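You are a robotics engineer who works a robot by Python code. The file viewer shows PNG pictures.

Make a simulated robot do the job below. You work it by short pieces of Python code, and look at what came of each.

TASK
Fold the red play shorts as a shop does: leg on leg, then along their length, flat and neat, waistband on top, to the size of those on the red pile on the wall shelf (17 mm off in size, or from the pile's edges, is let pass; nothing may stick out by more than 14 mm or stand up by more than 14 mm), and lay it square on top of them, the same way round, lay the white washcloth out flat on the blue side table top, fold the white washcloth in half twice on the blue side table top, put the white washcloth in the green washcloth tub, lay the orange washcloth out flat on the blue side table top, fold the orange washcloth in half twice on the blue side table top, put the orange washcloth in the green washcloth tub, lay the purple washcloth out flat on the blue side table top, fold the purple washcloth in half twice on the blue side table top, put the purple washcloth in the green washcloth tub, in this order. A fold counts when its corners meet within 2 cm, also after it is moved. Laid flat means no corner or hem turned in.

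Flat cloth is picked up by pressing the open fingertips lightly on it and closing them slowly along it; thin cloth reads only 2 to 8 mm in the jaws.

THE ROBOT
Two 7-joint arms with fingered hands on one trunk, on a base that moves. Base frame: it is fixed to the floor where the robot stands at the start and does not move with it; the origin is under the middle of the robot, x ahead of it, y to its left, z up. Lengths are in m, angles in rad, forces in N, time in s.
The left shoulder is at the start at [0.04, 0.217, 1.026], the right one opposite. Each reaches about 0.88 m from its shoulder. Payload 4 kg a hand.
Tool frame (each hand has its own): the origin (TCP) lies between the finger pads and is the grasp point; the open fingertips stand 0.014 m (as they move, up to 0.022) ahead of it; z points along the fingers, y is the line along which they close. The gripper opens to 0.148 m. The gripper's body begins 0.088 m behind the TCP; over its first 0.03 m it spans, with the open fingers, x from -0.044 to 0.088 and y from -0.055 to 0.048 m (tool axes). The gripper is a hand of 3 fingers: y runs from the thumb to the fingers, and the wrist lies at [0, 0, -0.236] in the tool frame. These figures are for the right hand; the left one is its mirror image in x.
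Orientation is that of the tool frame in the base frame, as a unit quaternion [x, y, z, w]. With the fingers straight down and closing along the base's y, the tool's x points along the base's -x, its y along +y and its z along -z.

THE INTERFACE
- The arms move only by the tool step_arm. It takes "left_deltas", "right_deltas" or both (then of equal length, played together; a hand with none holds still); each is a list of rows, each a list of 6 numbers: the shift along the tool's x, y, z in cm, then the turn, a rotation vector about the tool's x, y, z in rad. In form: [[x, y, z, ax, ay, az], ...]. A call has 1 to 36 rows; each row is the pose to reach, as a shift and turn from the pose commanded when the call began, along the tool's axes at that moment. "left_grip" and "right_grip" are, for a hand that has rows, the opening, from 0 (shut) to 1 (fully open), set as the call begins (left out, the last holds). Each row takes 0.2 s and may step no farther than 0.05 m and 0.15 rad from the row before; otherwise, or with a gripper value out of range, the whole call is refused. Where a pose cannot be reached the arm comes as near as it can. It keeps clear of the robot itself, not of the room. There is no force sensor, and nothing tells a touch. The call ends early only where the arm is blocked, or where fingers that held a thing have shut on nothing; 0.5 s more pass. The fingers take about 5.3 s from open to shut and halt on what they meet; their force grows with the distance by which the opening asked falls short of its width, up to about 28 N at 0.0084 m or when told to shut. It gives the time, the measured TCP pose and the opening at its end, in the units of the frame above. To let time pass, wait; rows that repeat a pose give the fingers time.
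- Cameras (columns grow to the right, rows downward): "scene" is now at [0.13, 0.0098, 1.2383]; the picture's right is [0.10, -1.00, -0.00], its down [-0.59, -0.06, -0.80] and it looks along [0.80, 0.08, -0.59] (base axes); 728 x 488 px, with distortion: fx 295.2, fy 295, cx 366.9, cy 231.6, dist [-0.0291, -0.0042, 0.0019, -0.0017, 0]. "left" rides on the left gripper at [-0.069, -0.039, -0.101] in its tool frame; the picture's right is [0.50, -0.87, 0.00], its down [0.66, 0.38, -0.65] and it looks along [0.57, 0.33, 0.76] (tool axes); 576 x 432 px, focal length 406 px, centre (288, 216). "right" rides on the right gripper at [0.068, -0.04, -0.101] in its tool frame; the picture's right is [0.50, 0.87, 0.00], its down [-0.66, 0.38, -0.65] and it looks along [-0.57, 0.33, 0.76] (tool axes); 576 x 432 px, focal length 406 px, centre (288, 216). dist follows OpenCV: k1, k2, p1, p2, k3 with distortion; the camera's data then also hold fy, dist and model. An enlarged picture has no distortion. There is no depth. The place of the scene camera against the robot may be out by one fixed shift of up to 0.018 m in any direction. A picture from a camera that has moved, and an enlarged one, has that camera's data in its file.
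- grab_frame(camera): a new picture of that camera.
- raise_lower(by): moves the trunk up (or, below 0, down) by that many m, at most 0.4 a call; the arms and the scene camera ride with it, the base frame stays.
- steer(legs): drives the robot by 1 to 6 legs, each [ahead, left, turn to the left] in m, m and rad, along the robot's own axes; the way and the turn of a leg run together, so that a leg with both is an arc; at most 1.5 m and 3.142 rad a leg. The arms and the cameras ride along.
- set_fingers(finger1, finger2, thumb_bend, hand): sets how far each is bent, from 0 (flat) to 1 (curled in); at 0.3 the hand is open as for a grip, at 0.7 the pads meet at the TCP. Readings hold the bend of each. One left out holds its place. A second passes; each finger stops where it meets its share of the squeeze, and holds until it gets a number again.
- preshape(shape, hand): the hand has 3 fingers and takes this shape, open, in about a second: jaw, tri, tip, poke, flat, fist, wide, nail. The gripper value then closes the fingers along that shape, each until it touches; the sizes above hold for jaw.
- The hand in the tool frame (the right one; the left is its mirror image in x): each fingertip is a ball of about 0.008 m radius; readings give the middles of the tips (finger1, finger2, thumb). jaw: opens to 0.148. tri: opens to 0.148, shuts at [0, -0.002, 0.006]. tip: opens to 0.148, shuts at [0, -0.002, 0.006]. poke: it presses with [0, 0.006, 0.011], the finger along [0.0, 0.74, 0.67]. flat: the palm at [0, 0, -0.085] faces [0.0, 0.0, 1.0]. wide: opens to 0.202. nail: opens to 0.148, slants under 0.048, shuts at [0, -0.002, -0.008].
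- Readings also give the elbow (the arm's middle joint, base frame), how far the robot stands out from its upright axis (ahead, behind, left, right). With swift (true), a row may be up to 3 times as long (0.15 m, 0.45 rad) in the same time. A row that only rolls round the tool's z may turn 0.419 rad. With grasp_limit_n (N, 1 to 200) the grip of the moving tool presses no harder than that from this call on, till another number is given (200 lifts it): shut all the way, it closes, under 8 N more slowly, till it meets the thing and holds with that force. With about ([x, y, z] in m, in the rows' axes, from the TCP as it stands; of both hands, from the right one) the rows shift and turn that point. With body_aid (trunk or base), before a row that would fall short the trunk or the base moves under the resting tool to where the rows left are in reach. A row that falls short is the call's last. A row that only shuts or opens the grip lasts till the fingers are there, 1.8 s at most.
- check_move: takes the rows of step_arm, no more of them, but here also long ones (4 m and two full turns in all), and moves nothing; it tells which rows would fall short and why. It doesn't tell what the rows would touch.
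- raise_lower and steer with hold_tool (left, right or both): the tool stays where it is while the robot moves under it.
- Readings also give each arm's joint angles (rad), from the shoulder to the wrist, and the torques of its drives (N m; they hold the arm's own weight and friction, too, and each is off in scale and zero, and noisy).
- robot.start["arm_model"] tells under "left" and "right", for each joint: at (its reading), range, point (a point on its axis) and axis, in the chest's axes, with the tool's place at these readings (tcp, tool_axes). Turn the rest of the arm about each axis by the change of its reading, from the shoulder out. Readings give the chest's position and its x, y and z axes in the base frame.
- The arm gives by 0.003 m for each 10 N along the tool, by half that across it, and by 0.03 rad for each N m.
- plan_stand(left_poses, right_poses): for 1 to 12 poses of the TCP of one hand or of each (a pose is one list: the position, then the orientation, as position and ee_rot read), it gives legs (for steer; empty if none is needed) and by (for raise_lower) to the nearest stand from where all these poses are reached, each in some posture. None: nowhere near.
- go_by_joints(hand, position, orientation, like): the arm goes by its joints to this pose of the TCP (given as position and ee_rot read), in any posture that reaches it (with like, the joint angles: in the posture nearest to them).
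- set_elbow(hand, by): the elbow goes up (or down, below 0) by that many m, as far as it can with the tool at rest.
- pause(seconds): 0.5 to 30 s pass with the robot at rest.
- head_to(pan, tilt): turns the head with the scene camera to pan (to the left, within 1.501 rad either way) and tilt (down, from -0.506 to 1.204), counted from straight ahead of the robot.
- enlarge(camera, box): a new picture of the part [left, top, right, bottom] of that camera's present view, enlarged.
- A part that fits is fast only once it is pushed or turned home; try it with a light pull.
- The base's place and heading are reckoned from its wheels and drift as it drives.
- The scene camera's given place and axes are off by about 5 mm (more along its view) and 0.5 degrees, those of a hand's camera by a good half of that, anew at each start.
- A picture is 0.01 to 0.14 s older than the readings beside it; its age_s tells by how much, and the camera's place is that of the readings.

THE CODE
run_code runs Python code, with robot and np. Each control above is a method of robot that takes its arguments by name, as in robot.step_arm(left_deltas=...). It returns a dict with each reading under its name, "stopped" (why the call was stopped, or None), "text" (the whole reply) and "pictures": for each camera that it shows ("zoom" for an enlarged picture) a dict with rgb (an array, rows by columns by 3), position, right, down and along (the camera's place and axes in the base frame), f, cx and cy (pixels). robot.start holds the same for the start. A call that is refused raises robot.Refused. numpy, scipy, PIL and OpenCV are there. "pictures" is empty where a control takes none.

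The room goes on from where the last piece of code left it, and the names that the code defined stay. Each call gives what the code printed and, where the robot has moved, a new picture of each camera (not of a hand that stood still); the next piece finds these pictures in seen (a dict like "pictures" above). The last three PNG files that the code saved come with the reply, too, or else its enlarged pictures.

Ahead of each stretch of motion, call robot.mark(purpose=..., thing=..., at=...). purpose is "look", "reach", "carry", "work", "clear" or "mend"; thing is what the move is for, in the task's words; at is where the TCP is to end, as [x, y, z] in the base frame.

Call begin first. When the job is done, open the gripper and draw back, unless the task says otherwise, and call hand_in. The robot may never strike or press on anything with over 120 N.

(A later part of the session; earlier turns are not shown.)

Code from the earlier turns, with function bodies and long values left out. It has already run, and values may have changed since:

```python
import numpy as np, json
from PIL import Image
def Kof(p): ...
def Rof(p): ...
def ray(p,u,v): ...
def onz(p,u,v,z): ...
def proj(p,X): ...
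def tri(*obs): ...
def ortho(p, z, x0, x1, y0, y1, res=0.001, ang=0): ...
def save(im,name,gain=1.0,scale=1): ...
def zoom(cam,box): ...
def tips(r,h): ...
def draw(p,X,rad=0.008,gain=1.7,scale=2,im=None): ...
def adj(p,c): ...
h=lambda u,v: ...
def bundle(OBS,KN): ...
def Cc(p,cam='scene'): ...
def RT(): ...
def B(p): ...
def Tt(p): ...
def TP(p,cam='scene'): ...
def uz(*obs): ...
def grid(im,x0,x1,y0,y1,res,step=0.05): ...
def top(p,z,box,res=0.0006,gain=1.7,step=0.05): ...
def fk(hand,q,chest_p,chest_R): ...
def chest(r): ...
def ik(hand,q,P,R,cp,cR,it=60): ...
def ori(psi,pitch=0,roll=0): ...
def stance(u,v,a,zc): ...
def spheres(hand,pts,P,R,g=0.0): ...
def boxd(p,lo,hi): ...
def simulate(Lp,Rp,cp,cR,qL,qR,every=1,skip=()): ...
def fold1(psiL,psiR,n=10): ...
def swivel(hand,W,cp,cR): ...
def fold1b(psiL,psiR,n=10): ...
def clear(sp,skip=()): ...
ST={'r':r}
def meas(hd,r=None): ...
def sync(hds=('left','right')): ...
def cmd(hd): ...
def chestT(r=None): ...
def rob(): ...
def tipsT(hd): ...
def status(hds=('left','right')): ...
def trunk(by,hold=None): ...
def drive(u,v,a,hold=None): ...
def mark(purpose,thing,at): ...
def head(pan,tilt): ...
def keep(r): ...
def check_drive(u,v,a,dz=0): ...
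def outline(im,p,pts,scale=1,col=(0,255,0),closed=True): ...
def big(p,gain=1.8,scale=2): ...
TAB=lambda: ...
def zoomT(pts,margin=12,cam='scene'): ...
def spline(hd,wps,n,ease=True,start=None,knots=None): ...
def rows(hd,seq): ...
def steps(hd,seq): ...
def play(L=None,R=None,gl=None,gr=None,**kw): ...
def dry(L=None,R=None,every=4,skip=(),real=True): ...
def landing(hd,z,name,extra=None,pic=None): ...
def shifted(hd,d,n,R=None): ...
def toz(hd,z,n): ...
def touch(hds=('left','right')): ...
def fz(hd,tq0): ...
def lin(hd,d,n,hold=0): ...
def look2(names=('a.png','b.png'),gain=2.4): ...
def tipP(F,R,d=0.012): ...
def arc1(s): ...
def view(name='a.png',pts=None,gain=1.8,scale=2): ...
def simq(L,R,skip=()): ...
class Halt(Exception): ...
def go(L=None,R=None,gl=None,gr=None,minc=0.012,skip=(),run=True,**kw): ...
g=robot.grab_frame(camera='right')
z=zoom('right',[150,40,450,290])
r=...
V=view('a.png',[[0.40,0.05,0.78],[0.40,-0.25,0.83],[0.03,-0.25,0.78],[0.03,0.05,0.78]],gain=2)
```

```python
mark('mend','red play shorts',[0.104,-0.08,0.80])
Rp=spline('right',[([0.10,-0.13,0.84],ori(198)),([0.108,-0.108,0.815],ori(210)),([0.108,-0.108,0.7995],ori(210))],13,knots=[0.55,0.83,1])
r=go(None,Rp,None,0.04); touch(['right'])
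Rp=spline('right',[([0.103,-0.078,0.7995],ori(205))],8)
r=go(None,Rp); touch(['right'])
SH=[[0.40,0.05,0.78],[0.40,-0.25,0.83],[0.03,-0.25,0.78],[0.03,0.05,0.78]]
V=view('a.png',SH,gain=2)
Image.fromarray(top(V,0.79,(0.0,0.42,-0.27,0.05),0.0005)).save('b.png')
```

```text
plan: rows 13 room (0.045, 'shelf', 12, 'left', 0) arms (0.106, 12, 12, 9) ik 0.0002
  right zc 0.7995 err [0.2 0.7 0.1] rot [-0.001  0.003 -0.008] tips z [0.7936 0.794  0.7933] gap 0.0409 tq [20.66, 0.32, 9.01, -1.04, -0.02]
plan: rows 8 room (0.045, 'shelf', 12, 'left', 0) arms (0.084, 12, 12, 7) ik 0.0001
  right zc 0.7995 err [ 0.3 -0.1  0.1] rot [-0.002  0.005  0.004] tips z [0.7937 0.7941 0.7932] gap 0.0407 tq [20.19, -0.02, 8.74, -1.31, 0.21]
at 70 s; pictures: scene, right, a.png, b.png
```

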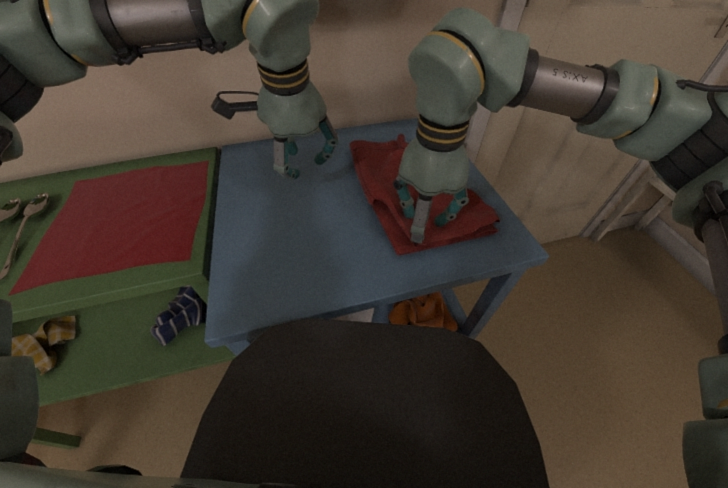

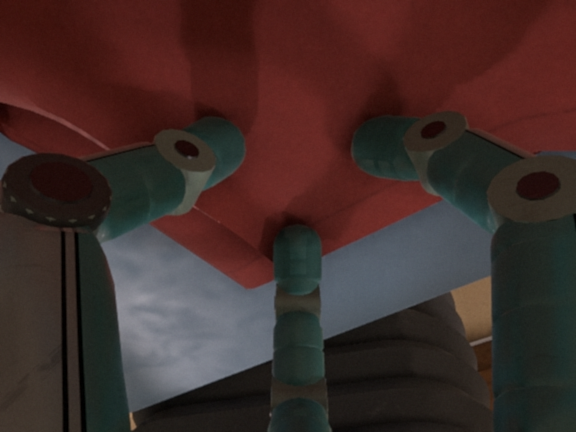

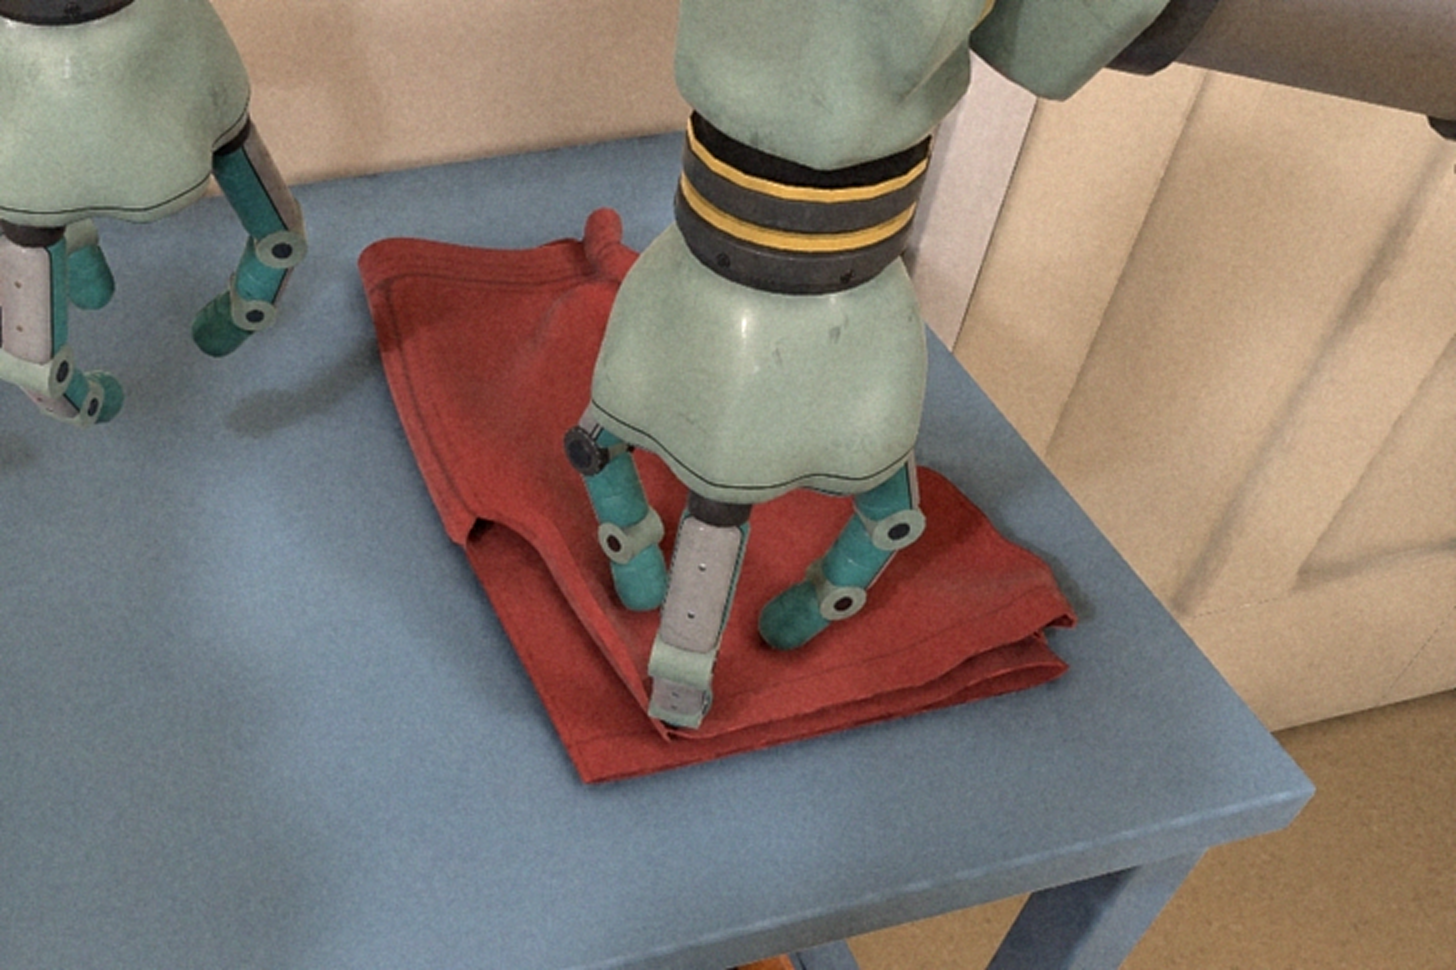

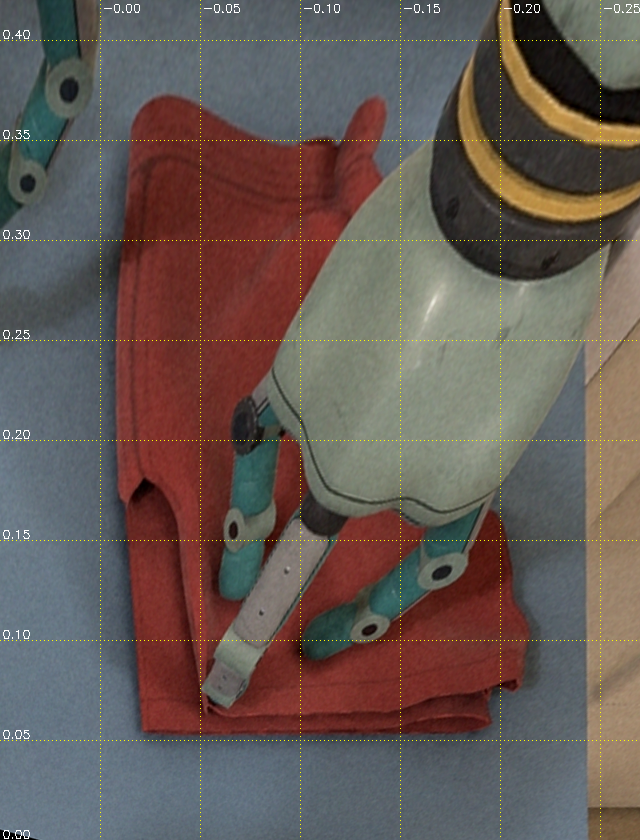

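```python
def digit(hd,i,X,R,tp=None):
    """TCP pose that puts the ball of digit i at X"""
    t=np.array(ST['r'][hd+'_fingertips'][i] if tp is None else tp); return (np.array(X,float)-R@t,R)
Rh=ori(205,5,32)
tr=np.array(ST['r']['right_fingertips']); print((tr@Rh.T))
iR=int(np.argmin((tr@Rh.T)[:,2]))
P,R=cmd('right')
Rp=spline('right',[(P+[0,-0.002,0.022],R),digit('right',iR,[0.06,-0.17,0.835],Rh),digit('right',iR,[0.059,-0.183,0.812],Rh)],14,knots=[0.2,0.8,1])
Lp=[cmd('left')]*3+spline('left',[([0.12,-0.05,0.84],ori(205,3,0)),([0.104,-0.078,0.818],ori(205))],13,knots=[0.72,1])
r=go(Lp,Rp); status()
V=view('a.png',[[0.2,0.0,0.78],[0.2,-0.24,0.80],[0.03,-0.24,0.78],[0.03,0.0,0.78]],gain=2)
landing('right',0.785,'b.png'); landing('left',0.79,'c.png')
```

```text
[[-0.0028 -0.0207 -0.0203]
 [-0.0221  0.0166  0.0015]
 [ 0.0268  0.0119  0.0029]]
plan: rows 16 room (0.045, 'shelf', 12, 'left', 0) arms (0.044, 16, 17, 15) ik 0.0002
left tcp [ 0.1044 -0.0777  0.8178] err mm [ 0.4  0.3 -0.2] rot 0.004 gap 0.0396 bend [0.59, 0.59, 0.59] 
   q [1.833, 0.07, -1.559, 1.574, -1.948, 1.95, 1.646] elb [0.148 0.199 1.041] (0.092, 'shelf', 4)
right tcp [ 0.0613 -0.1627  0.8322] err mm [-0.5 -0.4 -0.1] rot 0.002 gap 0.0409 bend [0.59, 0.59, 0.59] 
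   q [1.412, 0.887, -1.038, 1.925, -1.763, 1.873, -0.251] elb [-0.18  -0.423  0.92 ] (0.095, 'top', 15)
arms 0.045 t 74.6 chest z 0.9446 robot [-0.2919  0.1276 -0.335 ] stopped None
at 75 s; pictures: scene, right, left, a.png, b.png, c.png
```

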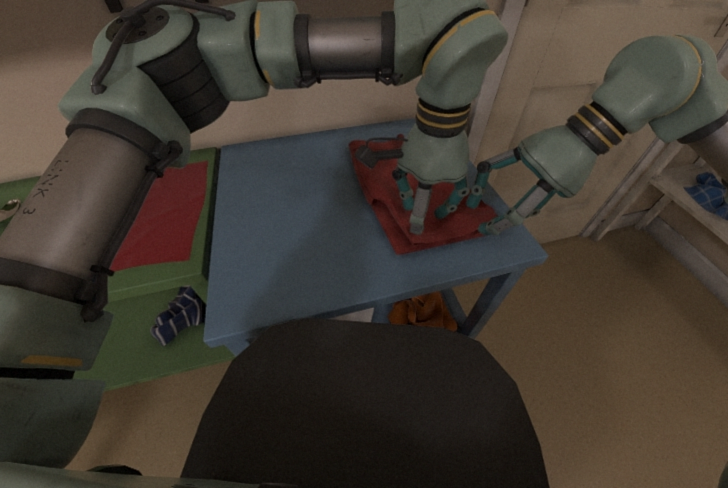

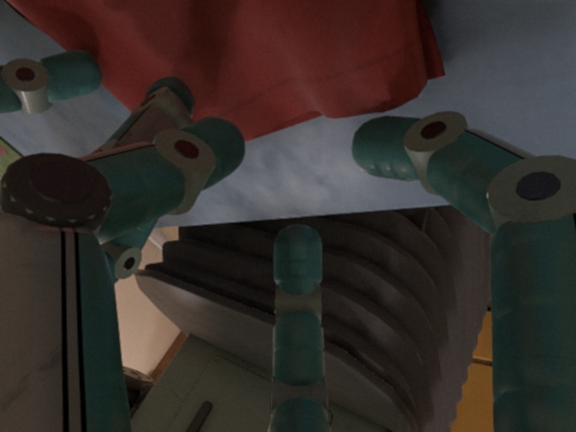

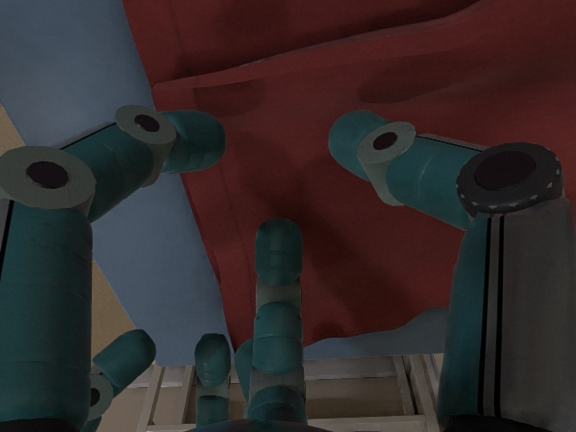

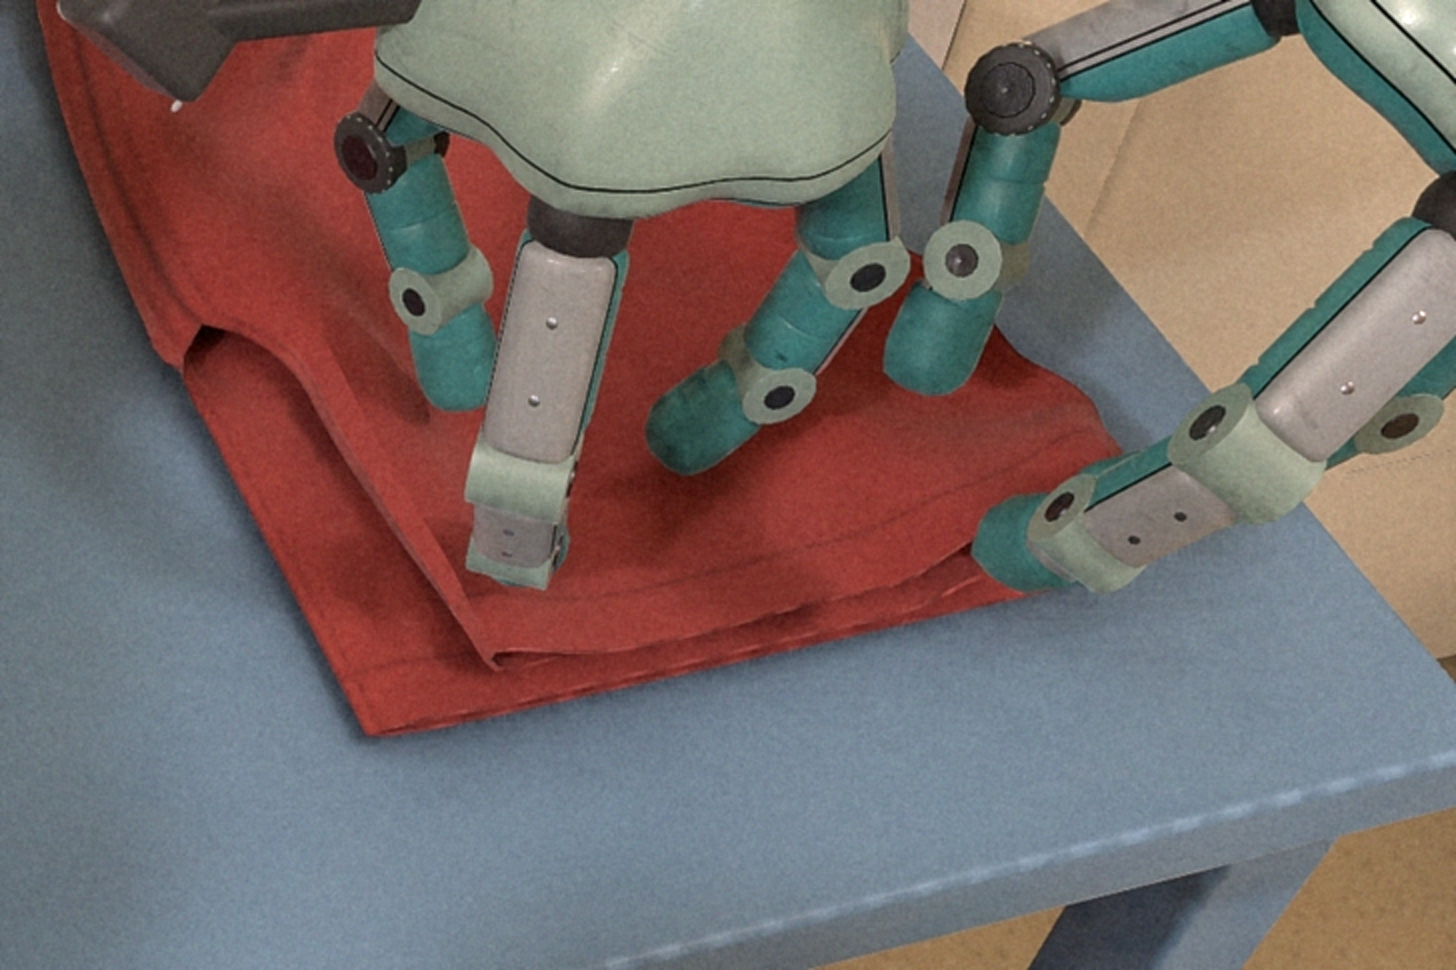

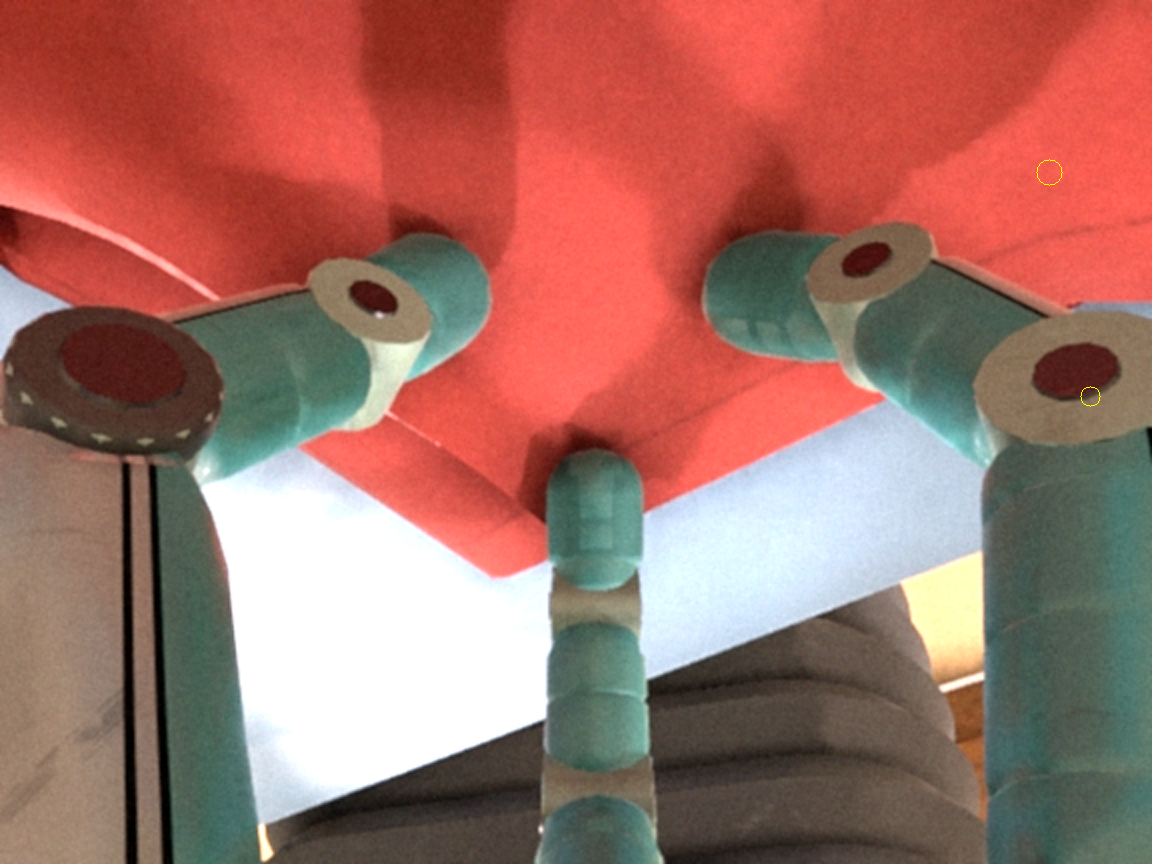

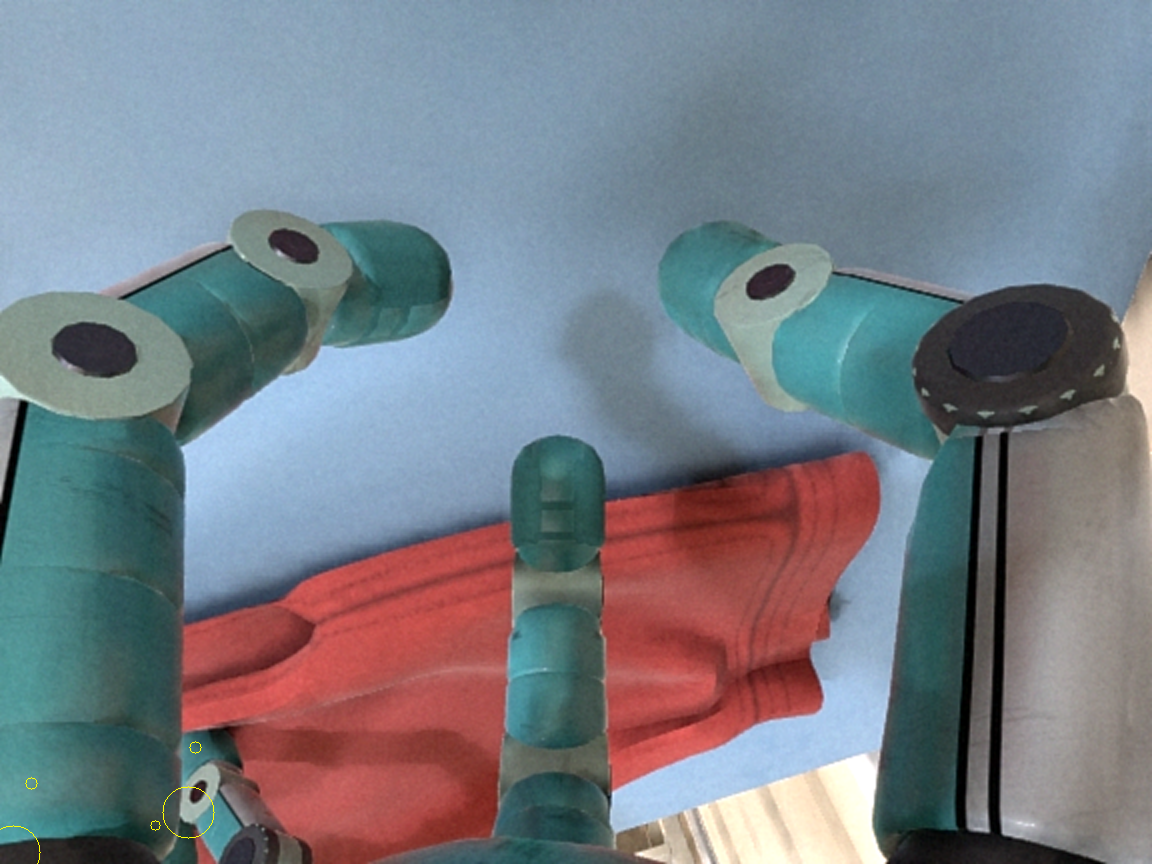

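```python
def grab(cam): return robot.grab_frame(camera=cam)['pictures'][cam]
_landing=landing
def landing(hd,z,name,extra=None): _landing(hd,z,name,extra,grab(hd))
print(onz(V,*h(365,735),0.783),onz(V,*h(1020,592),0.783),onz(V,*h(960,548),0.793),onz(V,*h(495,667),0.79))
tq0=np.array(ST['r']['right_joint torques'][:4])
Rp=spline('right',[digit('right',iR,[0.0595,-0.183,0.7885],Rh)],5)
Lp=toz('left',0.8003,5)
r=go(Lp,Rp); touch(); print(fz('right',tq0),tipsT('right')[iR])
r=go(shifted('left',[-0.002,0.024,0],7)); touch()
V=view('a.png',SH,gain=2)
Image.fromarray(top(V,0.79,(0.0,0.42,-0.27,0.05),0.0005)).save('b.png')
```

```text
[ 0.0597 -0.0233  0.783 ] [ 0.0593 -0.1743  0.783 ] [ 0.0671 -0.1609  0.793 ] [ 0.0646 -0.053   0.79  ]
plan: rows 5 room (0.072, 'top', 15, 'right', 4) arms (0.044, 16, 17, 0) ik 0.0001
  left zc 0.8003 err [-0.2  0.6  0.4] rot [ 0.001  0.002 -0.003] tips z [0.7941 0.7952 0.7945] gap 0.0398 tq [17.64, 0.8, 6.71, -1.75, 0.03]
  right zc 0.8088 err [-0.5 -0.3 -0.3] rot [ 0.001  0.001 -0.001] tips z [0.7882 0.81   0.8114] gap 0.0409 tq [18.57, 1.25, 8.11, 0.53, 0.44]
0.06717539757196636 [ 0.0589 -0.1832  0.7882]
plan: rows 7 room (0.071, 'top', 15, 'right', 0) arms (0.048, 16, 17, 0) ik 0.0001
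  left zc 0.8003 err [ 0.4  1.1 -0.1] rot [-0.001  0.003 -0.003] tips z [0.7935 0.7945 0.7939] gap 0.0407 tq [17.76, 1.01, 6.63, -1.66, 0.13]
  right zc 0.8088 err [-0.5 -0.1 -0.2] rot [ 0.001  0.001 -0.001] tips z [0.7883 0.8101 0.8115] gap 0.0411 tq [17.31, 1.58, 7.95, 0.32, 0.31]
at 78 s; pictures: scene, right, left, a.png, b.png
```

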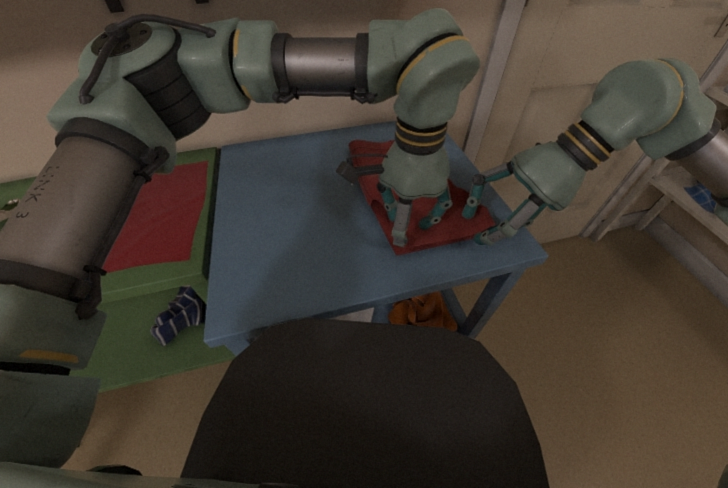

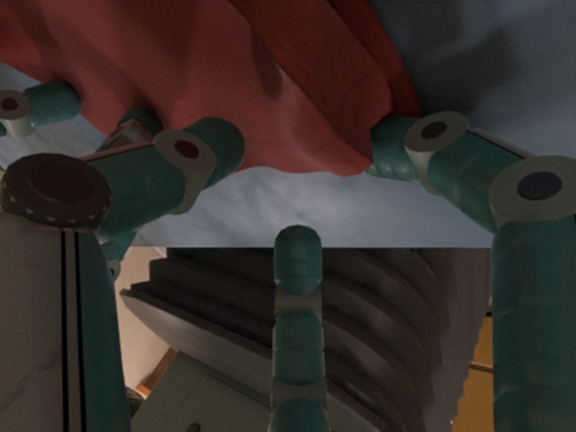

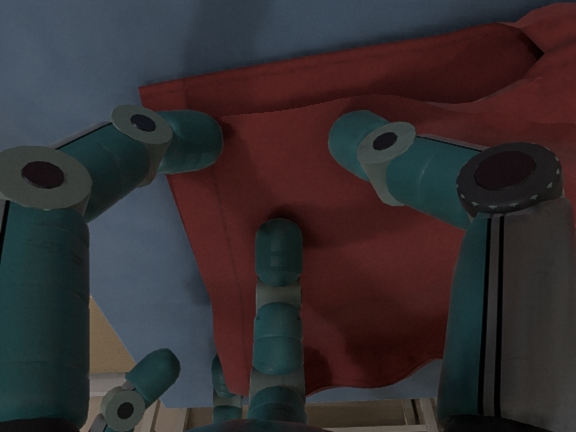

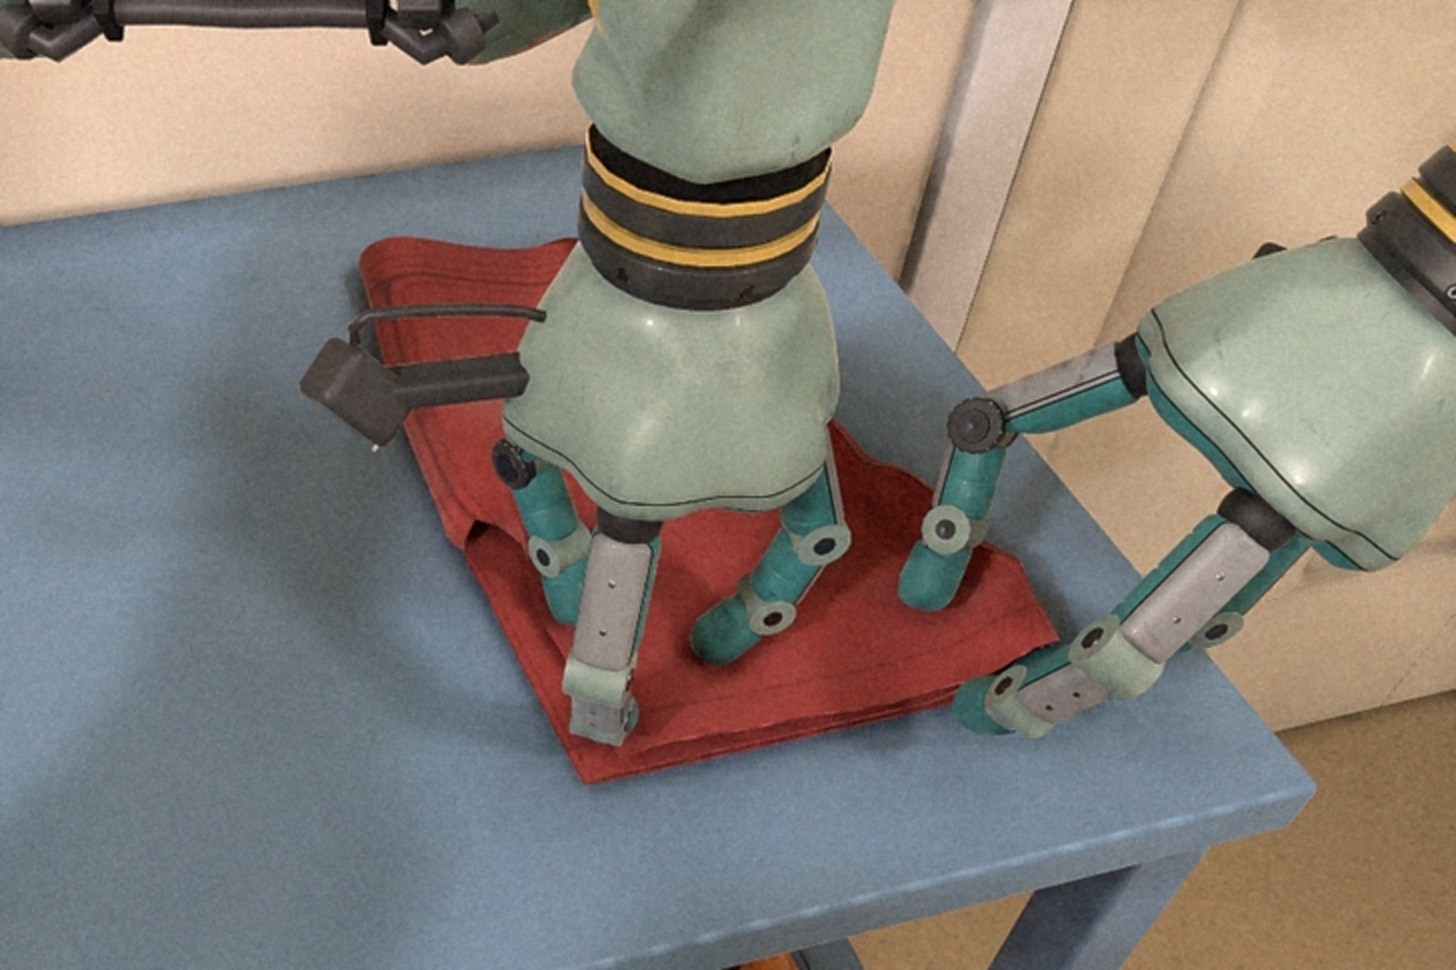

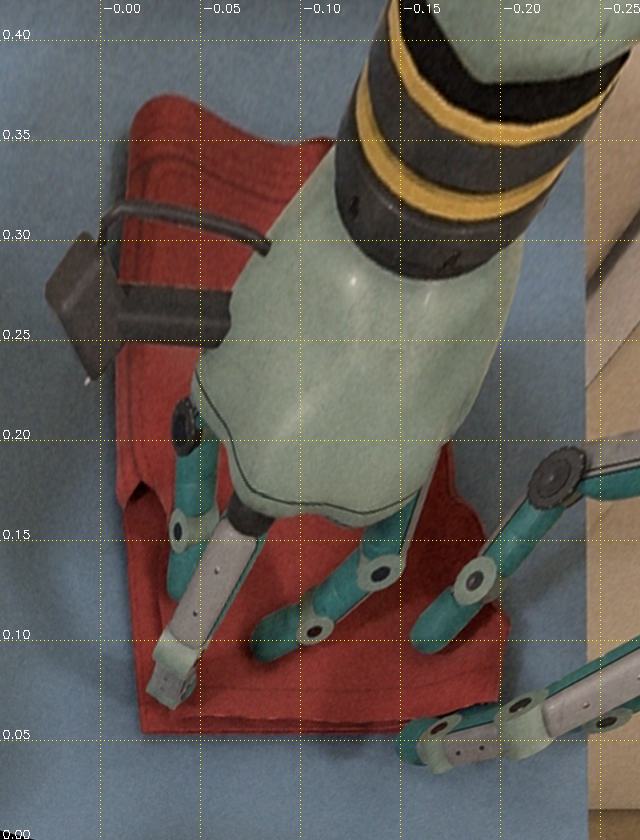

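```python
P,R=cmd('left'); Pr,Rr_=cmd('right')
Lp=spline('left',[(P+[0,0.008,0],R)],3,ease=False)
Lp+=spline('left',[(P+[0,0.008,0.025],R),([0.29,-0.06,0.85],ori(205,22,0))],13,start=Lp[-1],knots=[0.22,1])
Rp=[cmd('right')]*4+spline('right',[(Pr+[-0.012,-0.006,0.005],Rr_),(Pr+[-0.015,-0.03,0.04],Rr_),([0.09,-0.25,0.87],ori(180,10,25))],12,knots=[0.25,0.55,1])
r=go(Lp,Rp); status()
V=view('a.png',SH,gain=2)
Image.fromarray(top(V,0.79,(0.0,0.42,-0.27,0.05),0.0005)).save('b.png')
```

```text
plan: rows 16 room (0.049, 'shelf', 12, 'left', 15) arms (0.069, 16, 17, 0) ik 0.0002
left tcp [ 0.291  -0.0596  0.8493] err mm [ 1.   0.4 -0.7] rot 0.009 gap 0.0411 bend [0.59, 0.6, 0.59] 
   q [1.934, 0.106, -1.763, 1.286, -2.136, 1.815, 1.358] elb [0.144 0.215 1.07 ] (0.047, 'shelf', 12)
right tcp [ 0.09   -0.25    0.8692] err mm [ 0.  -0.  -0.8] rot 0.004 gap 0.0409 bend [0.59, 0.59, 0.59] 
   q [1.571, 0.93, -1.11, 1.709, -1.885, 2.033, -0.099] elb [-0.192 -0.429  0.958] (0.142, 'top', 15)
arms 0.184 t 82.2 chest z 0.9446 robot [-0.2919  0.1276 -0.335 ] stopped None
at 82 s; pictures: scene, right, left, a.png, b.png
```

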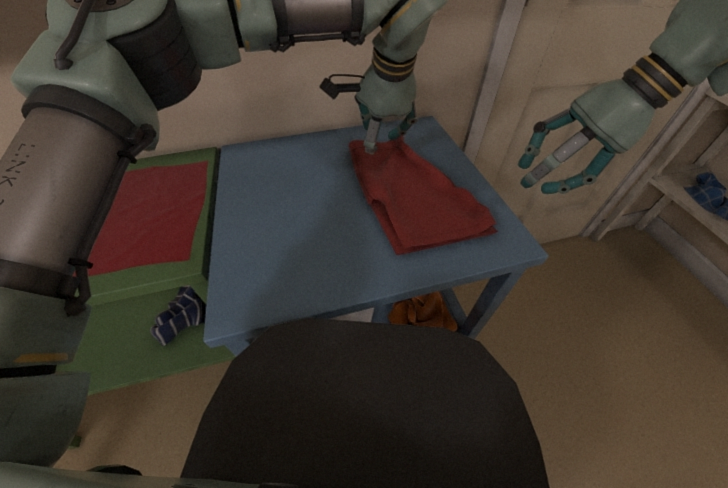

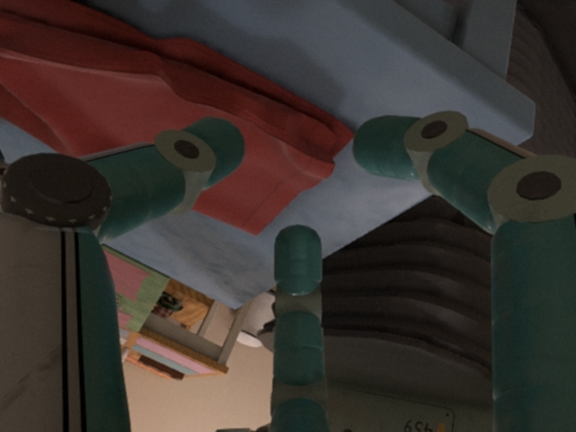

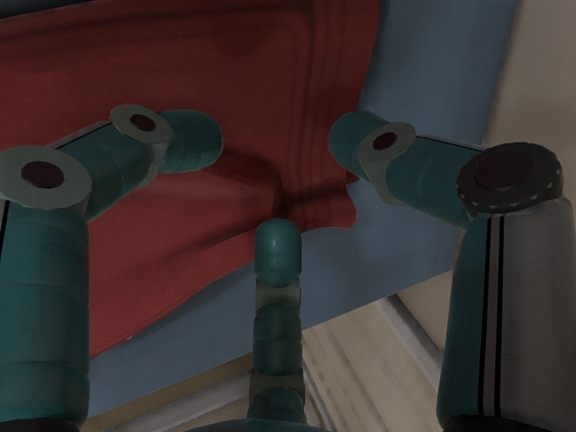

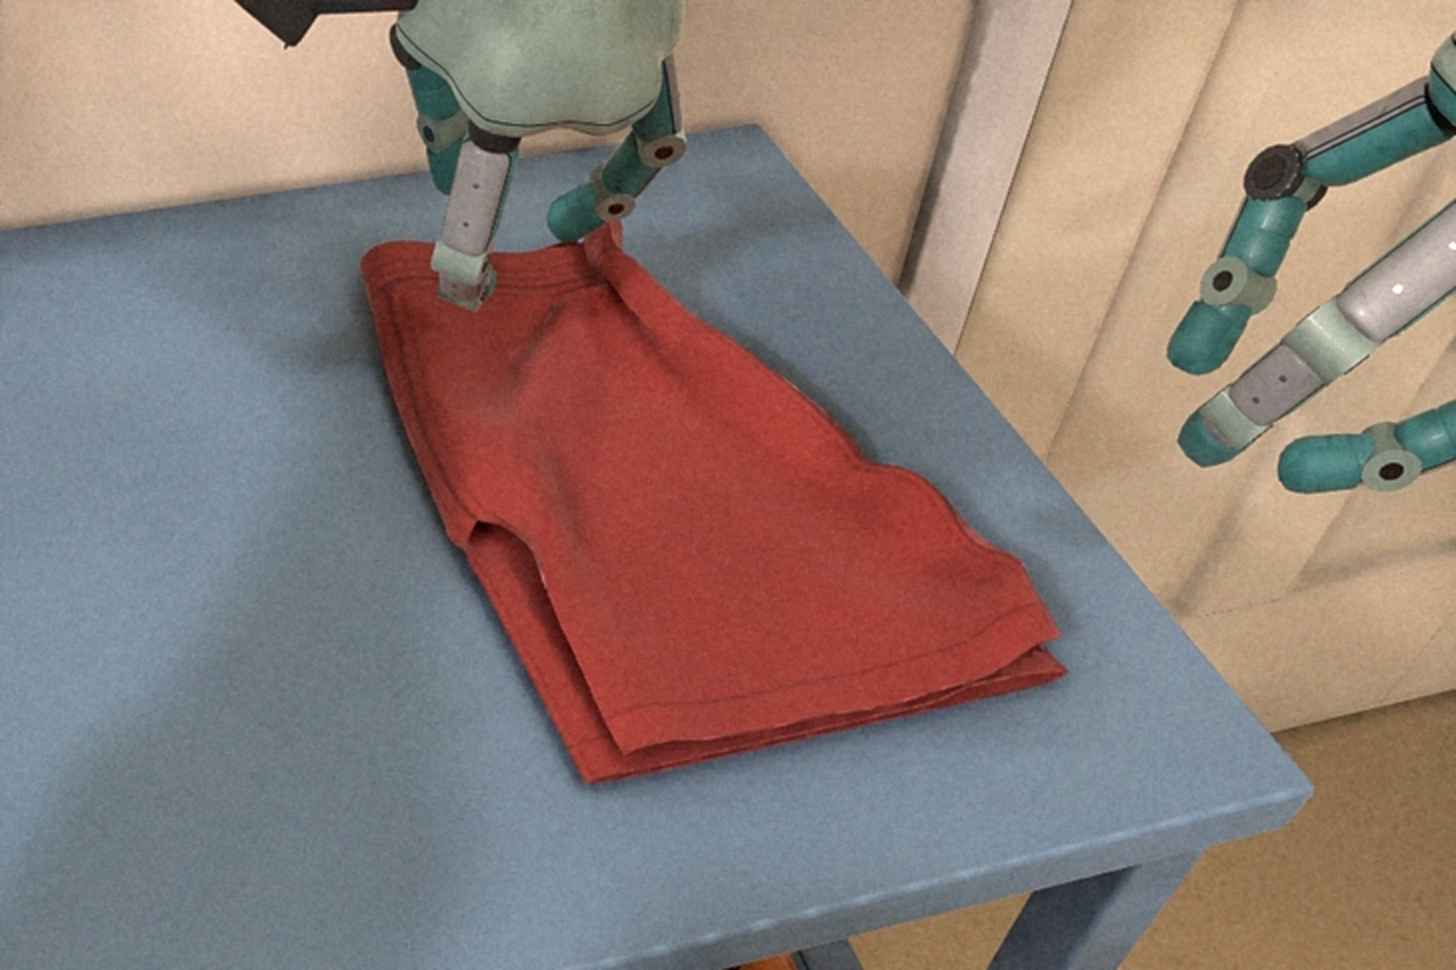

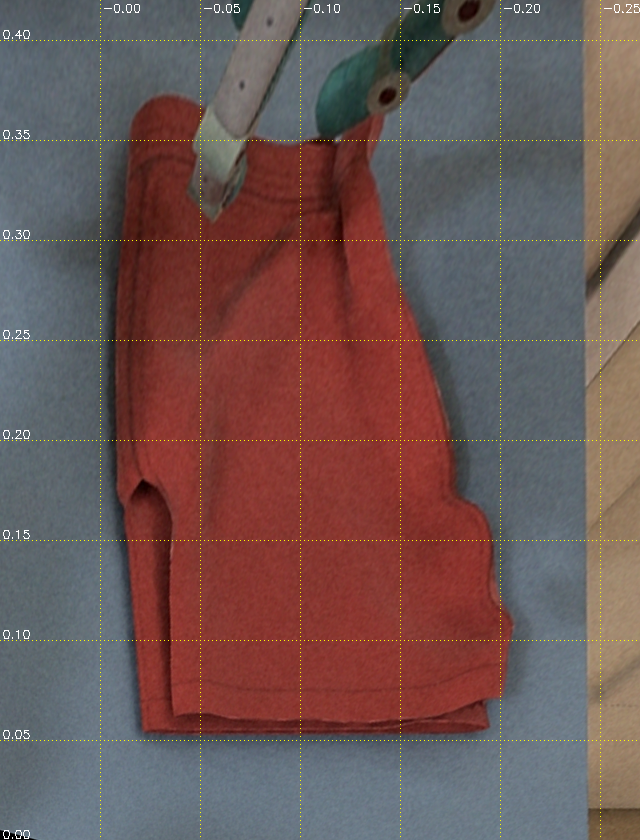

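```python
A=view('a.png',[[0.40,0.0,0.78],[0.40,-0.17,0.82],[0.25,-0.17,0.78],[0.25,0.0,0.78]],gain=2.0)
zl=zoom('left',[130,100,450,340]); Image.fromarray(big(zl,2.6,2)).save('b.png'); zl=TP(zl,'left')
zr=zoom('right',[0,0,380,285]); Image.fromarray(big(zr,2.6,2)).save('c.png'); zr=TP(zr,'right')
Lq=TP(grab('left'),'left'); Rq=TP(grab('right'),'right')
print('corner',tri((V,*h(617,221)),(Lq,355,222)))
print('notch',tri((V,*h(868,465)),(Rq,160,77)), 'hem top',tri((V,*h(1059,635)),(Rq,334,171)),'hem low',tri((V,*h(1067,672)),(Rq,353,133)))
```

```text
corner (array([ 0.3494, -0.1359,  0.7987]), [0.0009, 0.0009])
notch (array([ 0.166 , -0.1716,  0.7971]), [0.0013, 0.0013]) hem top (array([ 0.0622, -0.1886,  0.8046]), [0.0005, 0.0005]) hem low (array([ 0.0623, -0.1989,  0.7833]), [0.0013, 0.0013])
at 82 s; pictures: a.png, b.png, c.png
```

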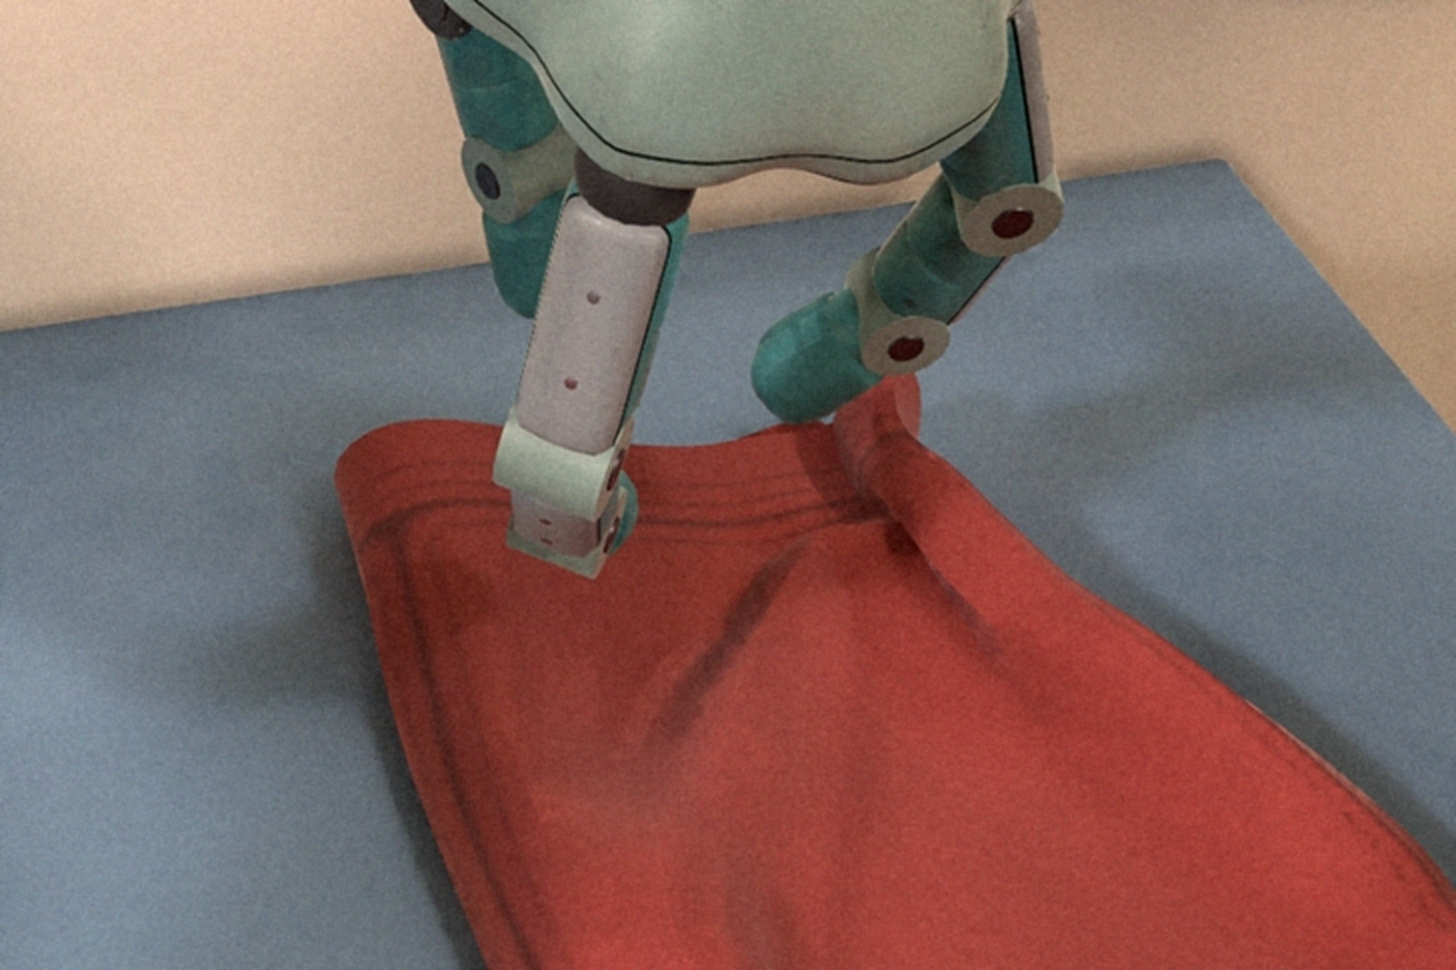

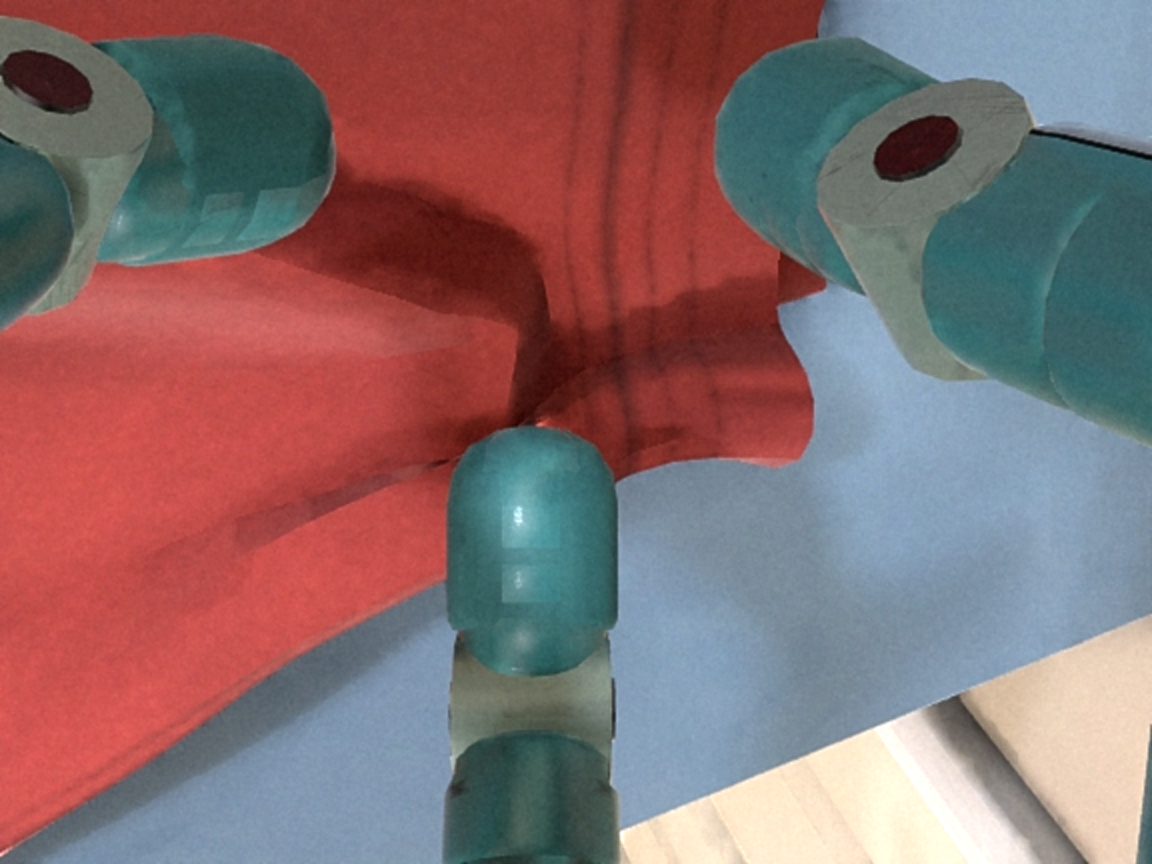

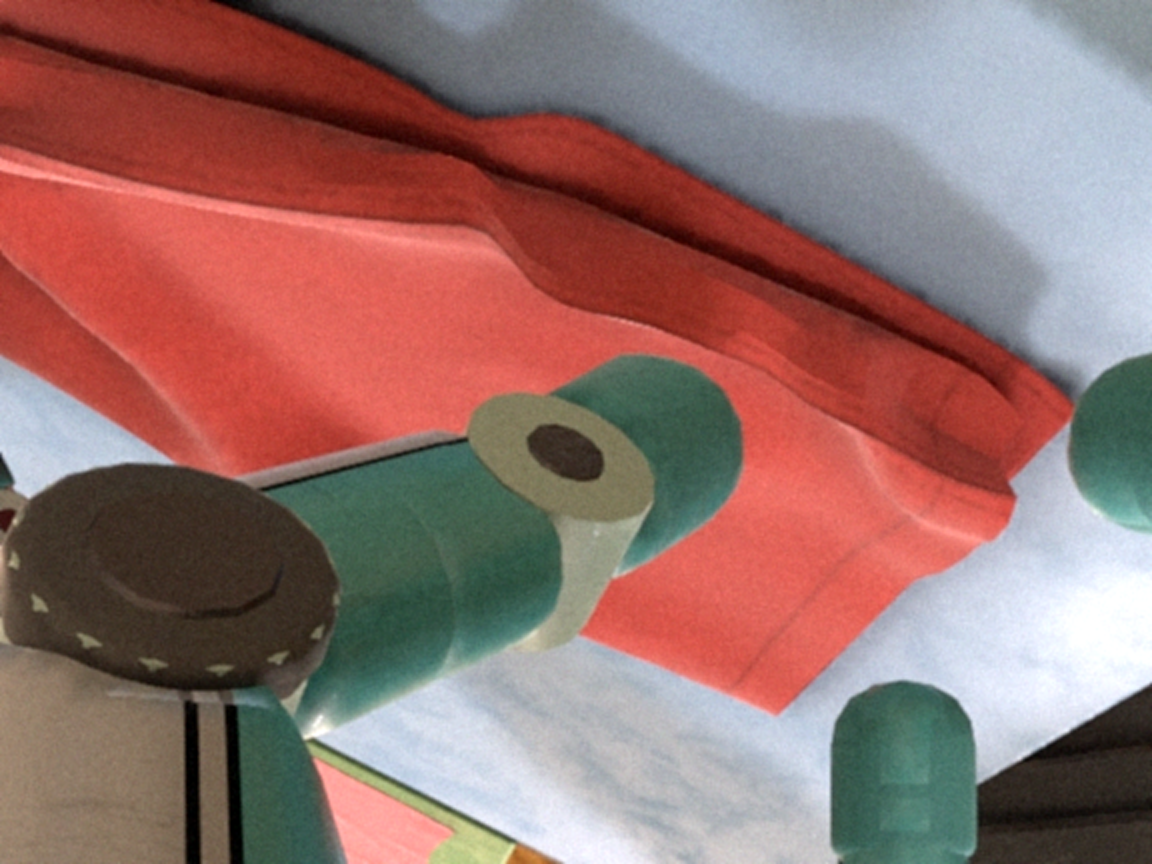

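```python
mark('work','red play shorts',[0.112,-0.16,0.798])
Rl_=ori(180,24,-3)
Lp=spline('left',[([0.327,-0.103,0.825],Rl_),([0.331,-0.112,0.7995],Rl_)],12,knots=[0.6,1])
Rp=spline('right',[([0.11,-0.168,0.838],ori(153,0,2)),([0.112,-0.161,0.7980],ori(150))],12,knots=[0.62,1])
r=go(Lp+[Lp[-1]]*2,Rp+[Rp[-1]]*2,0.013,0.07); touch(); print(tipsT('left'),tipsT('right'))
Lp=spline('left',[([0.329,-0.112,0.82],Rl_),([0.22,-0.02,0.85],ori(180,8,-12))],10,knots=[0.25,1])
Rp=spline('right',[([0.112,-0.161,0.82],ori(150)),([0.13,-0.20,0.86],ori(175,0,14))],10,knots=[0.3,1])
r=go(Lp,Rp); status()
V=view('a.png',SH,gain=2)
Image.fromarray(top(V,0.79,(0.0,0.42,-0.27,0.05),0.0005)).save('b.png')
```

```text
plan: rows 14 room (0.049, 'shelf', 12, 'left', 0) arms (0.028, 12, 12, 11) ik 0.0002
  left zc 0.7995 err [-0.2  0.7  1.6] rot [ 0.008  0.004 -0.   ] tips z [0.7938 0.7932 0.802 ] gap 0.0125 tq [18.17, 0.04, 4.41, -2.1, 0.02]
  right zc 0.7980 err [-0.1  0.8  0.7] rot [ 0.004 -0.002 -0.001] tips z [0.7922 0.7935 0.7926] gap 0.0704 tq [19.7, 0.03, 7.32, -0.98, 0.03]
[[ 0.3273 -0.0995  0.7938]
 [ 0.3272 -0.1244  0.7932]
 [ 0.3473 -0.1111  0.802 ]] [[ 0.0758 -0.181   0.7922]
 [ 0.1121 -0.1174  0.7935]
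 [ 0.1497 -0.1819  0.7926]]
plan: rows 10 room (0.041, 'shelf', 12, 'left', 7) arms (0.026, 12, 12, 2) ik 0.0001
left tcp [ 0.2206 -0.0191  0.8497] err mm [ 0.6  0.9 -0.3] rot 0.003 gap 0.0125 bend [0.66, 0.66, 0.67] 
   q [1.883, 0.368, -1.592, 1.639, -1.958, 1.731, 1.098] elb [0.166 0.308 1.053] (0.045, 'shelf', 12)
right tcp [ 0.1299 -0.2     0.8591] err mm [-0.1  0.  -0.9] rot 0.004 gap 0.0704 bend [0.51, 0.51, 0.51] 
   q [1.731, 0.663, -1.351, 1.56, -1.997, 2.168, -0.023] elb [-0.109 -0.378  1.   ] (0.077, 'shelf', 12)
arms 0.142 t 87.9 chest z 0.9443 robot [-0.2919  0.1276 -0.335 ] stopped None
at 88 s; pictures: scene, right, left, a.png, b.png
```

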